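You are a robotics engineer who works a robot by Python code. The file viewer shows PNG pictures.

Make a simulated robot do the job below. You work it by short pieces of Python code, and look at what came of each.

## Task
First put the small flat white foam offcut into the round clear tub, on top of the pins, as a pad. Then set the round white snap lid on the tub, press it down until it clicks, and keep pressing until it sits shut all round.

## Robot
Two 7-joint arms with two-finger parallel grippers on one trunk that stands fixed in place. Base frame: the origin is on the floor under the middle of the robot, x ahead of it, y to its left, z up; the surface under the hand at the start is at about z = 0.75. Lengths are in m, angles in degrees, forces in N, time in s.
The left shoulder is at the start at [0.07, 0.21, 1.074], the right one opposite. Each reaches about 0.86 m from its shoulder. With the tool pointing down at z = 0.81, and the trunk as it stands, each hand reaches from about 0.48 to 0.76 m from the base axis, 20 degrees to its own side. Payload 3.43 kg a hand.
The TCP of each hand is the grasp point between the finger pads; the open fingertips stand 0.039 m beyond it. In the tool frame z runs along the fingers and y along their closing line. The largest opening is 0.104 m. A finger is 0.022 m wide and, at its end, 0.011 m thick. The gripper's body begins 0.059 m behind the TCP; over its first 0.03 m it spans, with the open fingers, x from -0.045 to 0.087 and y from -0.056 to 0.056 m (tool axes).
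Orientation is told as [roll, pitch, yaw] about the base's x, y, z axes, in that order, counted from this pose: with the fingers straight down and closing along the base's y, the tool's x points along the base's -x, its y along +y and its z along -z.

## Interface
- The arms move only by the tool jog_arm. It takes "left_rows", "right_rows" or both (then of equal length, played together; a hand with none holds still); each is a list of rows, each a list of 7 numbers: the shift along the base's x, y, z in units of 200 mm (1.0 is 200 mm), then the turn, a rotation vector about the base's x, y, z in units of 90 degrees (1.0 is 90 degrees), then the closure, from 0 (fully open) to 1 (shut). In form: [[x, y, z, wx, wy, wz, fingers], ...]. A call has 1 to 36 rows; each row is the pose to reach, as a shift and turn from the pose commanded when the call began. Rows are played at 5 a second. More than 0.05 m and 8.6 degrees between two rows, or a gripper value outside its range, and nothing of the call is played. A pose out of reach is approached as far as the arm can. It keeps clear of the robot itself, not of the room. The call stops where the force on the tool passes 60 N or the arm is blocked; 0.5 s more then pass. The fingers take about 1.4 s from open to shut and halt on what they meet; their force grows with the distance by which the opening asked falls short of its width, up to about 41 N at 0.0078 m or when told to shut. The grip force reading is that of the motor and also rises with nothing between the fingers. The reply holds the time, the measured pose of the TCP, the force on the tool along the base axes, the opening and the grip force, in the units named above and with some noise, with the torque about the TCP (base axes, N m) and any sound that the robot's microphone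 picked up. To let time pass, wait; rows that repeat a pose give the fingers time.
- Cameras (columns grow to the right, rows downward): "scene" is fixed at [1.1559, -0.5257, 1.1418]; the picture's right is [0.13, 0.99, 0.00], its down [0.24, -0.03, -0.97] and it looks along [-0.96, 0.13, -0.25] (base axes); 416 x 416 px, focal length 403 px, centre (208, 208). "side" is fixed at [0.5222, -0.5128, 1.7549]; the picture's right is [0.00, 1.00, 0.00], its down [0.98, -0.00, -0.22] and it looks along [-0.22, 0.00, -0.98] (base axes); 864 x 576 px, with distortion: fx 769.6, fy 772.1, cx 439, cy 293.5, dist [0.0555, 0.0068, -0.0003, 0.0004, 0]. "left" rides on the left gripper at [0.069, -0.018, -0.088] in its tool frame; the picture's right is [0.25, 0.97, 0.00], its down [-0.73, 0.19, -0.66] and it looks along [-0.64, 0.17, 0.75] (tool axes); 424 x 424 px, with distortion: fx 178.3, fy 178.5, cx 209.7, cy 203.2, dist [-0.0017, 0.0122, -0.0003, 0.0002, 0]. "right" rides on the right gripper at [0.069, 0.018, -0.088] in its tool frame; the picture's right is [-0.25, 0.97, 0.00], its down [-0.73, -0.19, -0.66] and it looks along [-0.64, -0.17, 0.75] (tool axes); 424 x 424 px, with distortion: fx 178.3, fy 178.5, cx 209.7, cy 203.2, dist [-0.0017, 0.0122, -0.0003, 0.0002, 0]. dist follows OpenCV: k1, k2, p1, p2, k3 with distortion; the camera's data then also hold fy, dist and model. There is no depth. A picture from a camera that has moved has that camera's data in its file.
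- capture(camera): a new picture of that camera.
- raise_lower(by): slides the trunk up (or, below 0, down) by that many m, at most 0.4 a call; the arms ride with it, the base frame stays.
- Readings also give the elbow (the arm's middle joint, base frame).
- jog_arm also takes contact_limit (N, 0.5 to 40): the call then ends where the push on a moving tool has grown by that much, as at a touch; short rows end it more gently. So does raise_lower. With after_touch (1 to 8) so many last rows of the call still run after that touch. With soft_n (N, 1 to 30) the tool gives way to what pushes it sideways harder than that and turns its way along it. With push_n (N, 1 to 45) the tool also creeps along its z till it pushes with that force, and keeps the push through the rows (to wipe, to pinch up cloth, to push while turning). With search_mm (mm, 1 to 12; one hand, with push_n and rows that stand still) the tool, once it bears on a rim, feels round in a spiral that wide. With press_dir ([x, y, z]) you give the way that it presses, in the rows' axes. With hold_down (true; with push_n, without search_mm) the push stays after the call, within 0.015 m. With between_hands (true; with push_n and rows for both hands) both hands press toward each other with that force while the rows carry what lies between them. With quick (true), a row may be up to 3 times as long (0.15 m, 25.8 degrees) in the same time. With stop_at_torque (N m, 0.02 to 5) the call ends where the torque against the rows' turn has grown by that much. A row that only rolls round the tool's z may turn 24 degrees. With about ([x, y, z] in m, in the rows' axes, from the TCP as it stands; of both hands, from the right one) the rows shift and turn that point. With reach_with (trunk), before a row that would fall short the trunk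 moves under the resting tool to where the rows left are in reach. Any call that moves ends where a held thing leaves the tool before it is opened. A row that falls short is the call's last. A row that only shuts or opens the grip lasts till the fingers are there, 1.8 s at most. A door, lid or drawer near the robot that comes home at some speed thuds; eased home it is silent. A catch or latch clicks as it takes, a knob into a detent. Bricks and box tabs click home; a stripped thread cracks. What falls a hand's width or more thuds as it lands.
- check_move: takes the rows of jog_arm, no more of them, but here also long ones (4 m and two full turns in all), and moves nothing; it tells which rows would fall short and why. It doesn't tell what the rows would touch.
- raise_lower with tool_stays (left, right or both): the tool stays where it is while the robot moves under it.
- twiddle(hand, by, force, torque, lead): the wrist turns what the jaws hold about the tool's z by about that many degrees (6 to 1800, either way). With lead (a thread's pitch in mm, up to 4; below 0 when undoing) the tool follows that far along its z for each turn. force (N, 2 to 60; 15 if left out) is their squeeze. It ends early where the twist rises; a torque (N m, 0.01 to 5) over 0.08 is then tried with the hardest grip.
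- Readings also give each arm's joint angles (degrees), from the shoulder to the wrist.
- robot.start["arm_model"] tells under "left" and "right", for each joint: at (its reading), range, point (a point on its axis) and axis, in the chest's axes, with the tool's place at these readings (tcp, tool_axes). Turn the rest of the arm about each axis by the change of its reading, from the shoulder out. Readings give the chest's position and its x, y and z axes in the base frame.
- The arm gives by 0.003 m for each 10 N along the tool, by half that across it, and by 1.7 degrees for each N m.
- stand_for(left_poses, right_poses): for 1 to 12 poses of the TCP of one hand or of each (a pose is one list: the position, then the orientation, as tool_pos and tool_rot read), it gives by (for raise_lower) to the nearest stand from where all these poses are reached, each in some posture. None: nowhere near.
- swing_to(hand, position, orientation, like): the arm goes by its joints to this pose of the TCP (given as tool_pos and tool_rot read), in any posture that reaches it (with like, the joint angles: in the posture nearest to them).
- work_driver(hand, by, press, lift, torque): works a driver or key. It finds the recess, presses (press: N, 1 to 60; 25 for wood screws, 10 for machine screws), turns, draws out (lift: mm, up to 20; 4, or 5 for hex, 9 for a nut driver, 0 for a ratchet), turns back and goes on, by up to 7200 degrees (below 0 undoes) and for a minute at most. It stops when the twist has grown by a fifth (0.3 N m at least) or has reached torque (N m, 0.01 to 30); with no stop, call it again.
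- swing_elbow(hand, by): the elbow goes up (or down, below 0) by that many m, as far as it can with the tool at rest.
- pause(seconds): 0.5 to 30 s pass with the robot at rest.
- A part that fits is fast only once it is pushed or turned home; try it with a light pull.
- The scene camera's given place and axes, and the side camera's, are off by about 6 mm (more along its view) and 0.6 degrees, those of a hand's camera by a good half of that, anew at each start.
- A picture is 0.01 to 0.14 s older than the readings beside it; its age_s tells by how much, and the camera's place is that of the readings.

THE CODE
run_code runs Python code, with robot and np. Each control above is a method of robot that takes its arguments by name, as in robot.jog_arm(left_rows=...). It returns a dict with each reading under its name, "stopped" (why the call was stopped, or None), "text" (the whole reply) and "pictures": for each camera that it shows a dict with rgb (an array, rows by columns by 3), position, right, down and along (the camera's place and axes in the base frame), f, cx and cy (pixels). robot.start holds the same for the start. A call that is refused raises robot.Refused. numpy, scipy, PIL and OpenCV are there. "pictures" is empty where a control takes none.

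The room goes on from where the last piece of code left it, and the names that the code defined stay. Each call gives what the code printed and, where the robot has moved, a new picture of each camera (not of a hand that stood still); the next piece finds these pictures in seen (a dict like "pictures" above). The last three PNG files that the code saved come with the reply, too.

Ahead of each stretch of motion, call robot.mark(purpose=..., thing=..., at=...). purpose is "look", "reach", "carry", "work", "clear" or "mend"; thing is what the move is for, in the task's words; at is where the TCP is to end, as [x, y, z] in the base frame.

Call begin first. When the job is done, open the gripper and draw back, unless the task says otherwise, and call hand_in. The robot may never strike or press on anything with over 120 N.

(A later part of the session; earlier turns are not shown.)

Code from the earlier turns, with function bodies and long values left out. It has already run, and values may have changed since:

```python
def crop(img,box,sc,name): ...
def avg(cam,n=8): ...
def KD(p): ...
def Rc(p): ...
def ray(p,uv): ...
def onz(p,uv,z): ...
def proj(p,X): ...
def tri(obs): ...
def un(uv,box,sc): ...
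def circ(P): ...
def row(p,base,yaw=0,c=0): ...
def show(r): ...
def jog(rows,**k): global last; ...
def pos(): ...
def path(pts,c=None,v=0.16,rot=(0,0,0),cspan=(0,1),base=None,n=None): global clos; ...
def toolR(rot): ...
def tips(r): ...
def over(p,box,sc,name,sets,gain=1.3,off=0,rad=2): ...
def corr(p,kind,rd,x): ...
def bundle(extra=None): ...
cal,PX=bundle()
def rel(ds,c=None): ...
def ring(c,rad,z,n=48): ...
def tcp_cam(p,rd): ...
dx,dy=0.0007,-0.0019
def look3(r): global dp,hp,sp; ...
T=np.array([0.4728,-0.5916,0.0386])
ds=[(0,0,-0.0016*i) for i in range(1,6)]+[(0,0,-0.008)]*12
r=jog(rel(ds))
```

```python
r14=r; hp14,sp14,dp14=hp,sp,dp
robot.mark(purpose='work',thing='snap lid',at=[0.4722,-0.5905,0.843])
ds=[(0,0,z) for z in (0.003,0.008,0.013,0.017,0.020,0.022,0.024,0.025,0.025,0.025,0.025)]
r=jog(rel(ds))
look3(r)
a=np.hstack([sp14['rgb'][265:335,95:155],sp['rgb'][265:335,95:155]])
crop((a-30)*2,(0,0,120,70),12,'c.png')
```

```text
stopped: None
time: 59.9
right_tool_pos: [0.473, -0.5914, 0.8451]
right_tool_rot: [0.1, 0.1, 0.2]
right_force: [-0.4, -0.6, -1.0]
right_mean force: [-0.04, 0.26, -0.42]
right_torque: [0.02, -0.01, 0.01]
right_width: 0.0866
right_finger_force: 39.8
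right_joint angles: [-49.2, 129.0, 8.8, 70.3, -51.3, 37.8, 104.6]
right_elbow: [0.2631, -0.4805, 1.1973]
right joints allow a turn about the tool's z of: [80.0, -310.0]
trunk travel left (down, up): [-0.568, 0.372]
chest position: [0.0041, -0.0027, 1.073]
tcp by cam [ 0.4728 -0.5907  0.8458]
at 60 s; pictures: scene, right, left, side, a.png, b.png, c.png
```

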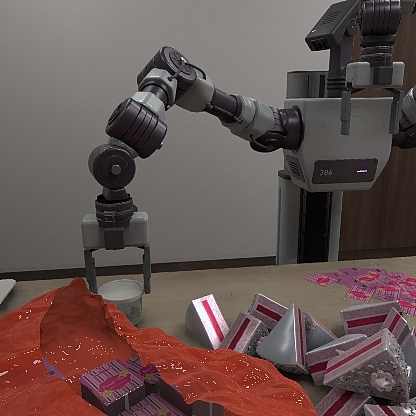

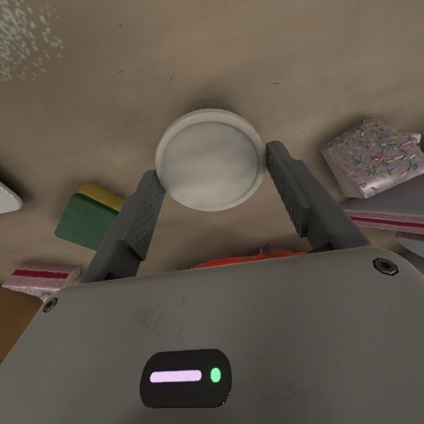

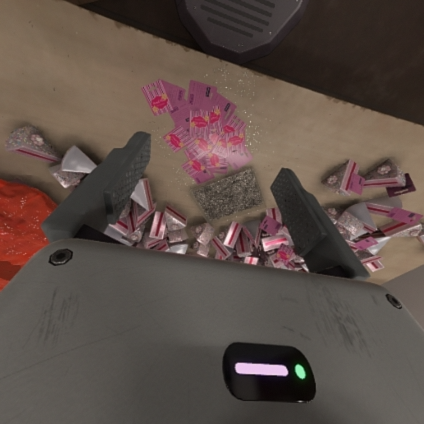

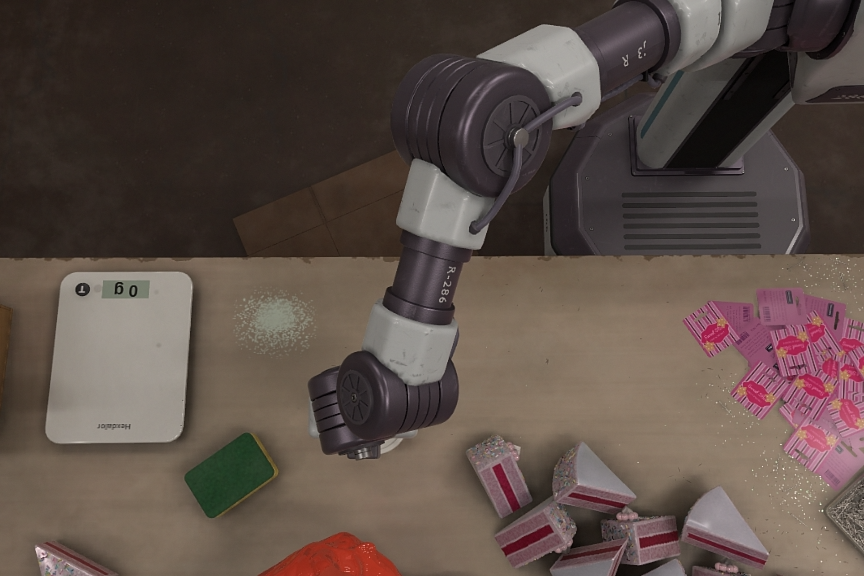

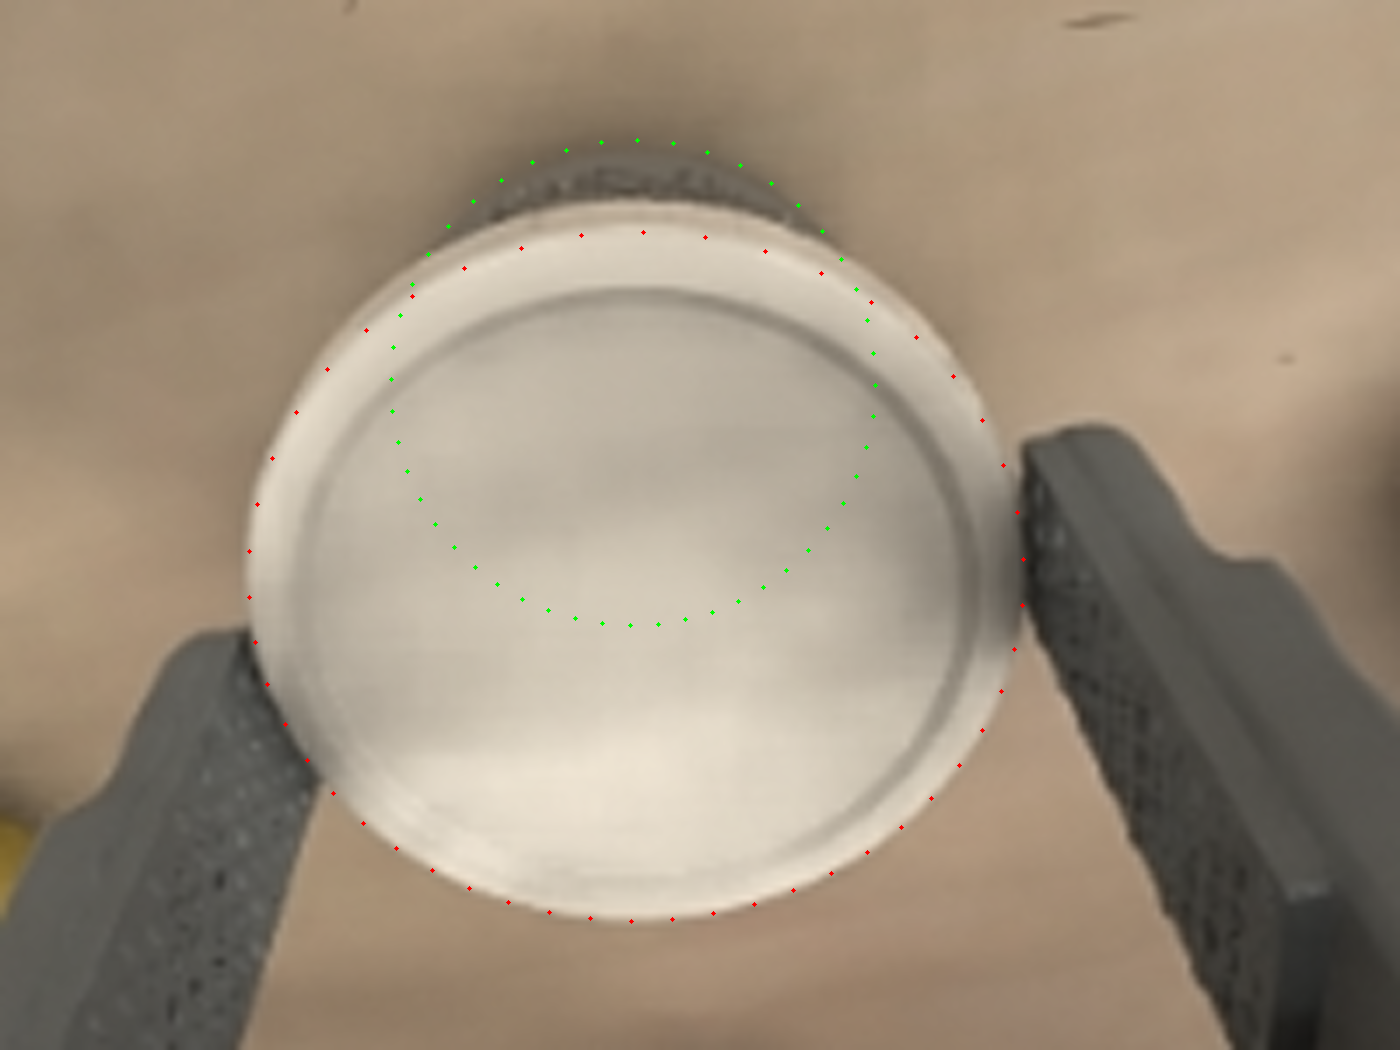

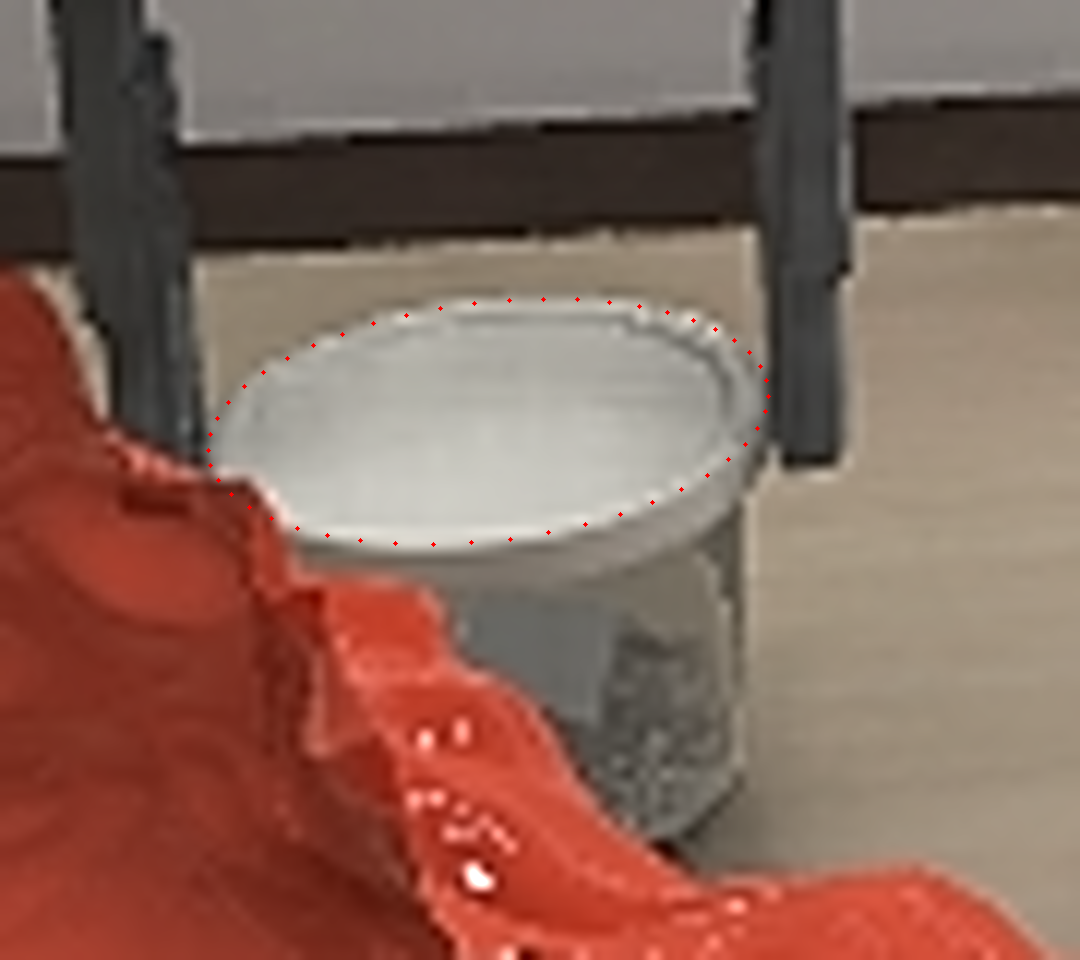

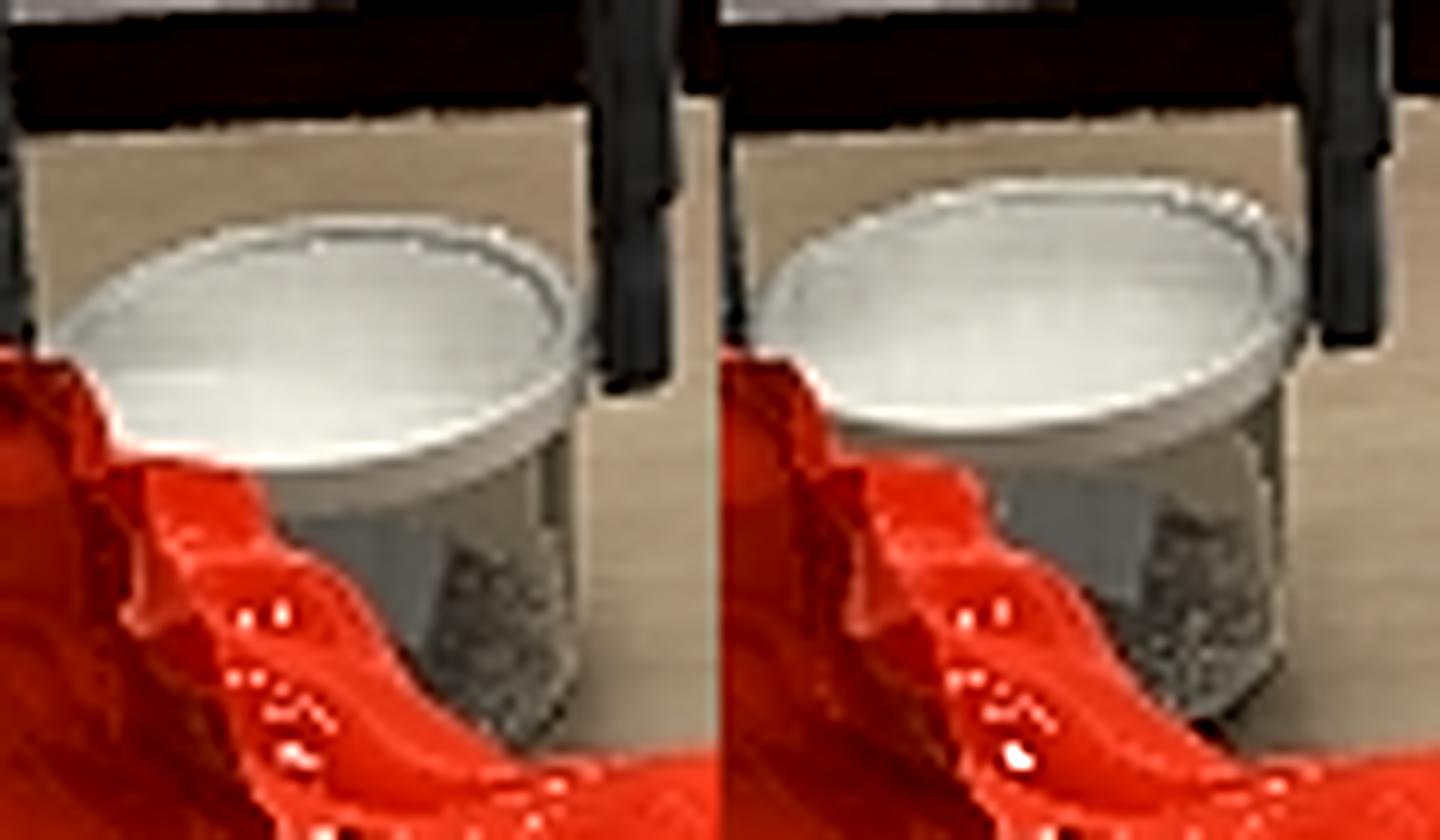

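```python
robot.mark(purpose='carry',thing='tub with its lid',at=[0.4725,-0.591,0.838])
r=jog(rel([(0,0,-z) for z in (0.0015,0.004,0.006,0.0075,0.0085,0.0085)]))
if r['right_tool_pos'][2]<0.8402:
    robot.mark(purpose='clear',thing='snap lid',at=[0.37,-0.52,0.96])
    rows=rel([(0,0,0)],c=1-0.088/0.104)+rel([(0,0,0.0003)],c=1-0.098/0.104)+rel([(0,0,0.0006)],c=0)
    clos=0
    p=pos()
    rows+=path([(p[0],p[1],0.91),(0.37,-0.52,0.96)],v=0.15)
    r=jog(rows)
    hp=avg('right'); sp=avg('scene'); dp=avg('side')
    T=np.array([0.4722,-0.591,0.0386])
    over(corr(hp,'hand',r,cal),(100,140,280,290),7,'a.png',[],gain=1.4,rad=2)
    over(corr(sp,'scene',r,cal),(80,255,170,335),12,'b.png',[ring(T,.0418,.8098)],gain=1.4,rad=2)
    over(corr(dp,'side',None,cal),(325,375,435,470),10,'c.png',[ring(T,.0418,.8098)],gain=1.2,rad=2)
```

```text
stopped: None
time: 61.7
right_tool_pos: [0.4708, -0.5921, 0.8378]
right_tool_rot: [0.2, 0.0, 0.2]
right_force: [0.2, -0.2, 1.5]
right_torque: [0.0, -0.05, 0.03]
right_width: 0.0866
right_finger_force: 39.3
right_joint angles: [-50.2, 128.6, 9.2, 70.1, -50.5, 37.4, 104.8]
right_elbow: [0.2647, -0.4851, 1.1954]
right joints allow a turn about the tool's z of: [80.0, -310.0]
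trunk travel left (down, up): [-0.568, 0.372]
chest position: [0.0031, -0.0023, 1.0731]
stopped: None
time: 65.2
right_tool_pos: [0.3724, -0.5181, 0.9577]
right_tool_rot: [-0.2, 0.2, 0.0]
right_force: [-0.1, 0.2, 1.1]
right_torque: [-0.04, 0.0, -0.03]
right_width: 0.104
right_finger_force: 0.1
right_joint angles: [-10.0, 125.5, 1.2, 103.1, -70.8, 31.2, 112.1]
right_elbow: [0.138, -0.4984, 1.2731]
right joints allow a turn about the tool's z of: [60.0, -290.0]
trunk travel left (down, up): [-0.568, 0.372]
chest position: [0.0028, -0.0027, 1.073]
at 66 s; pictures: scene, right, side, a.png, b.png, c.png
```

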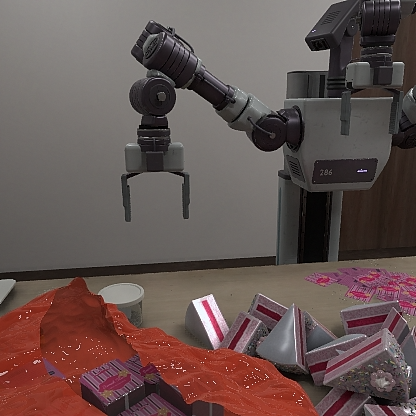

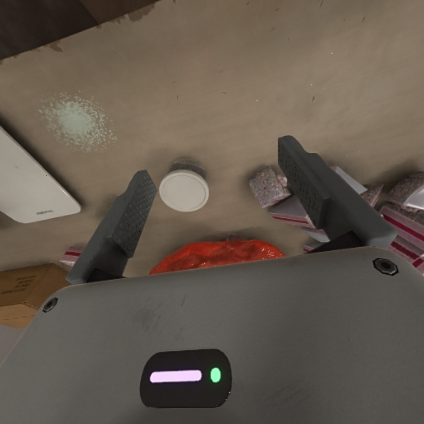

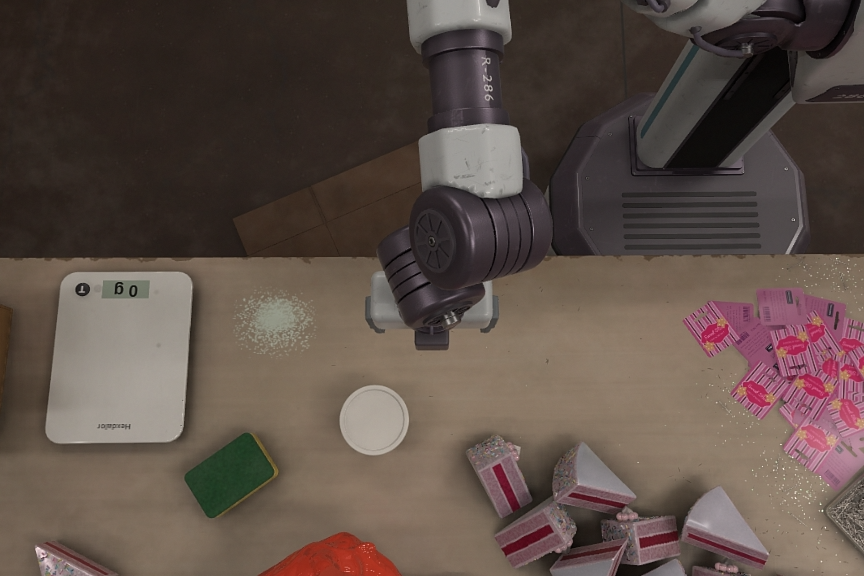

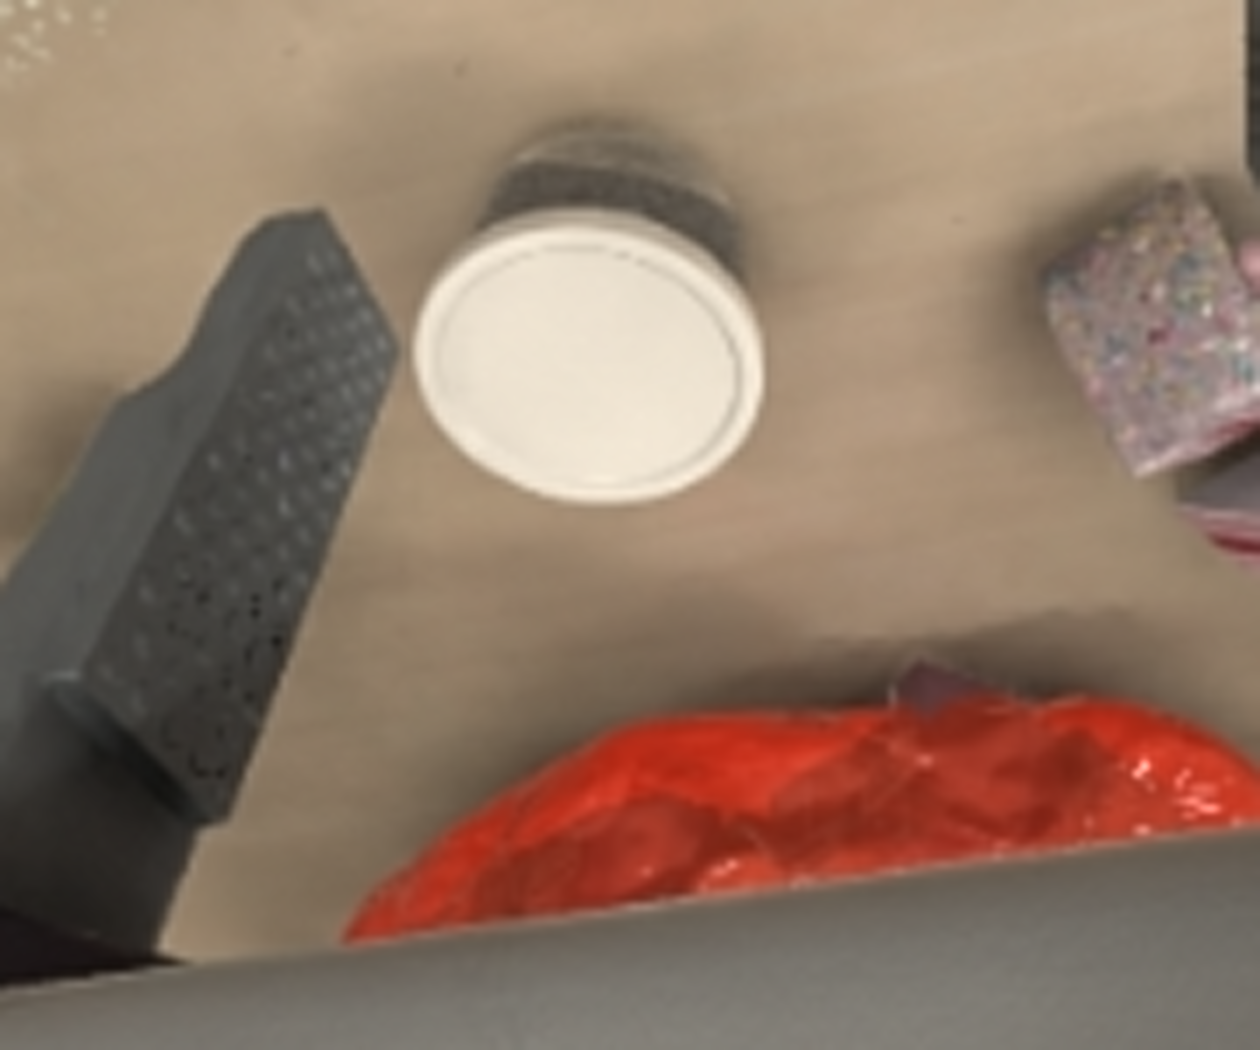

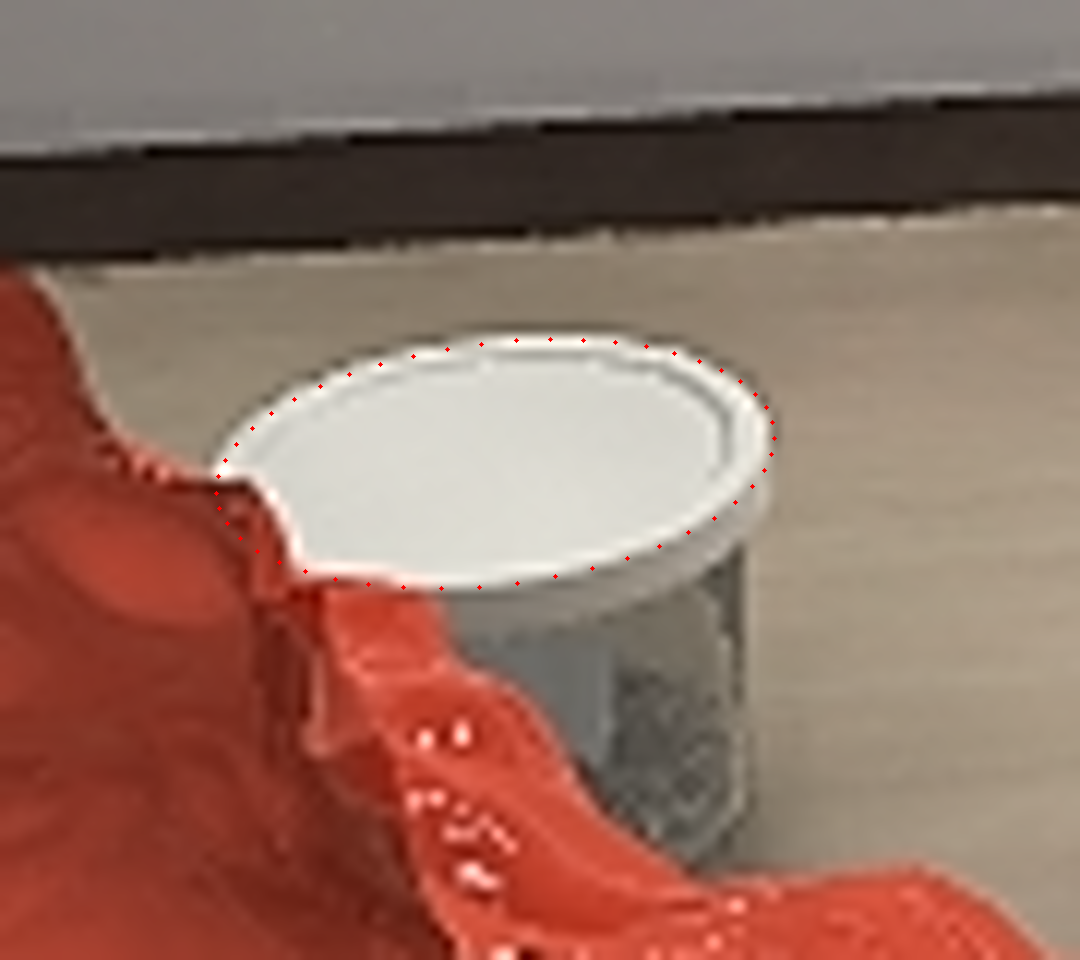

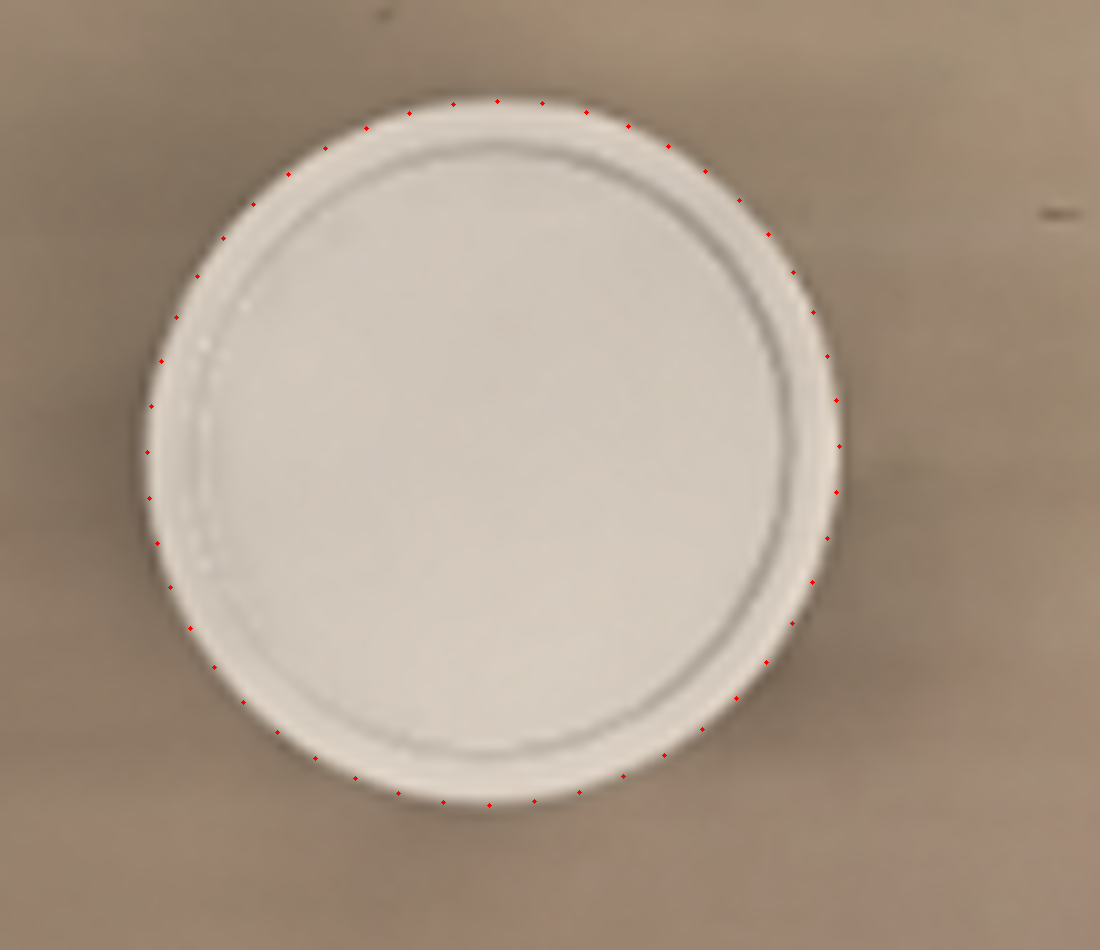

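Request:
hand_in()

```text
Handed in.
```

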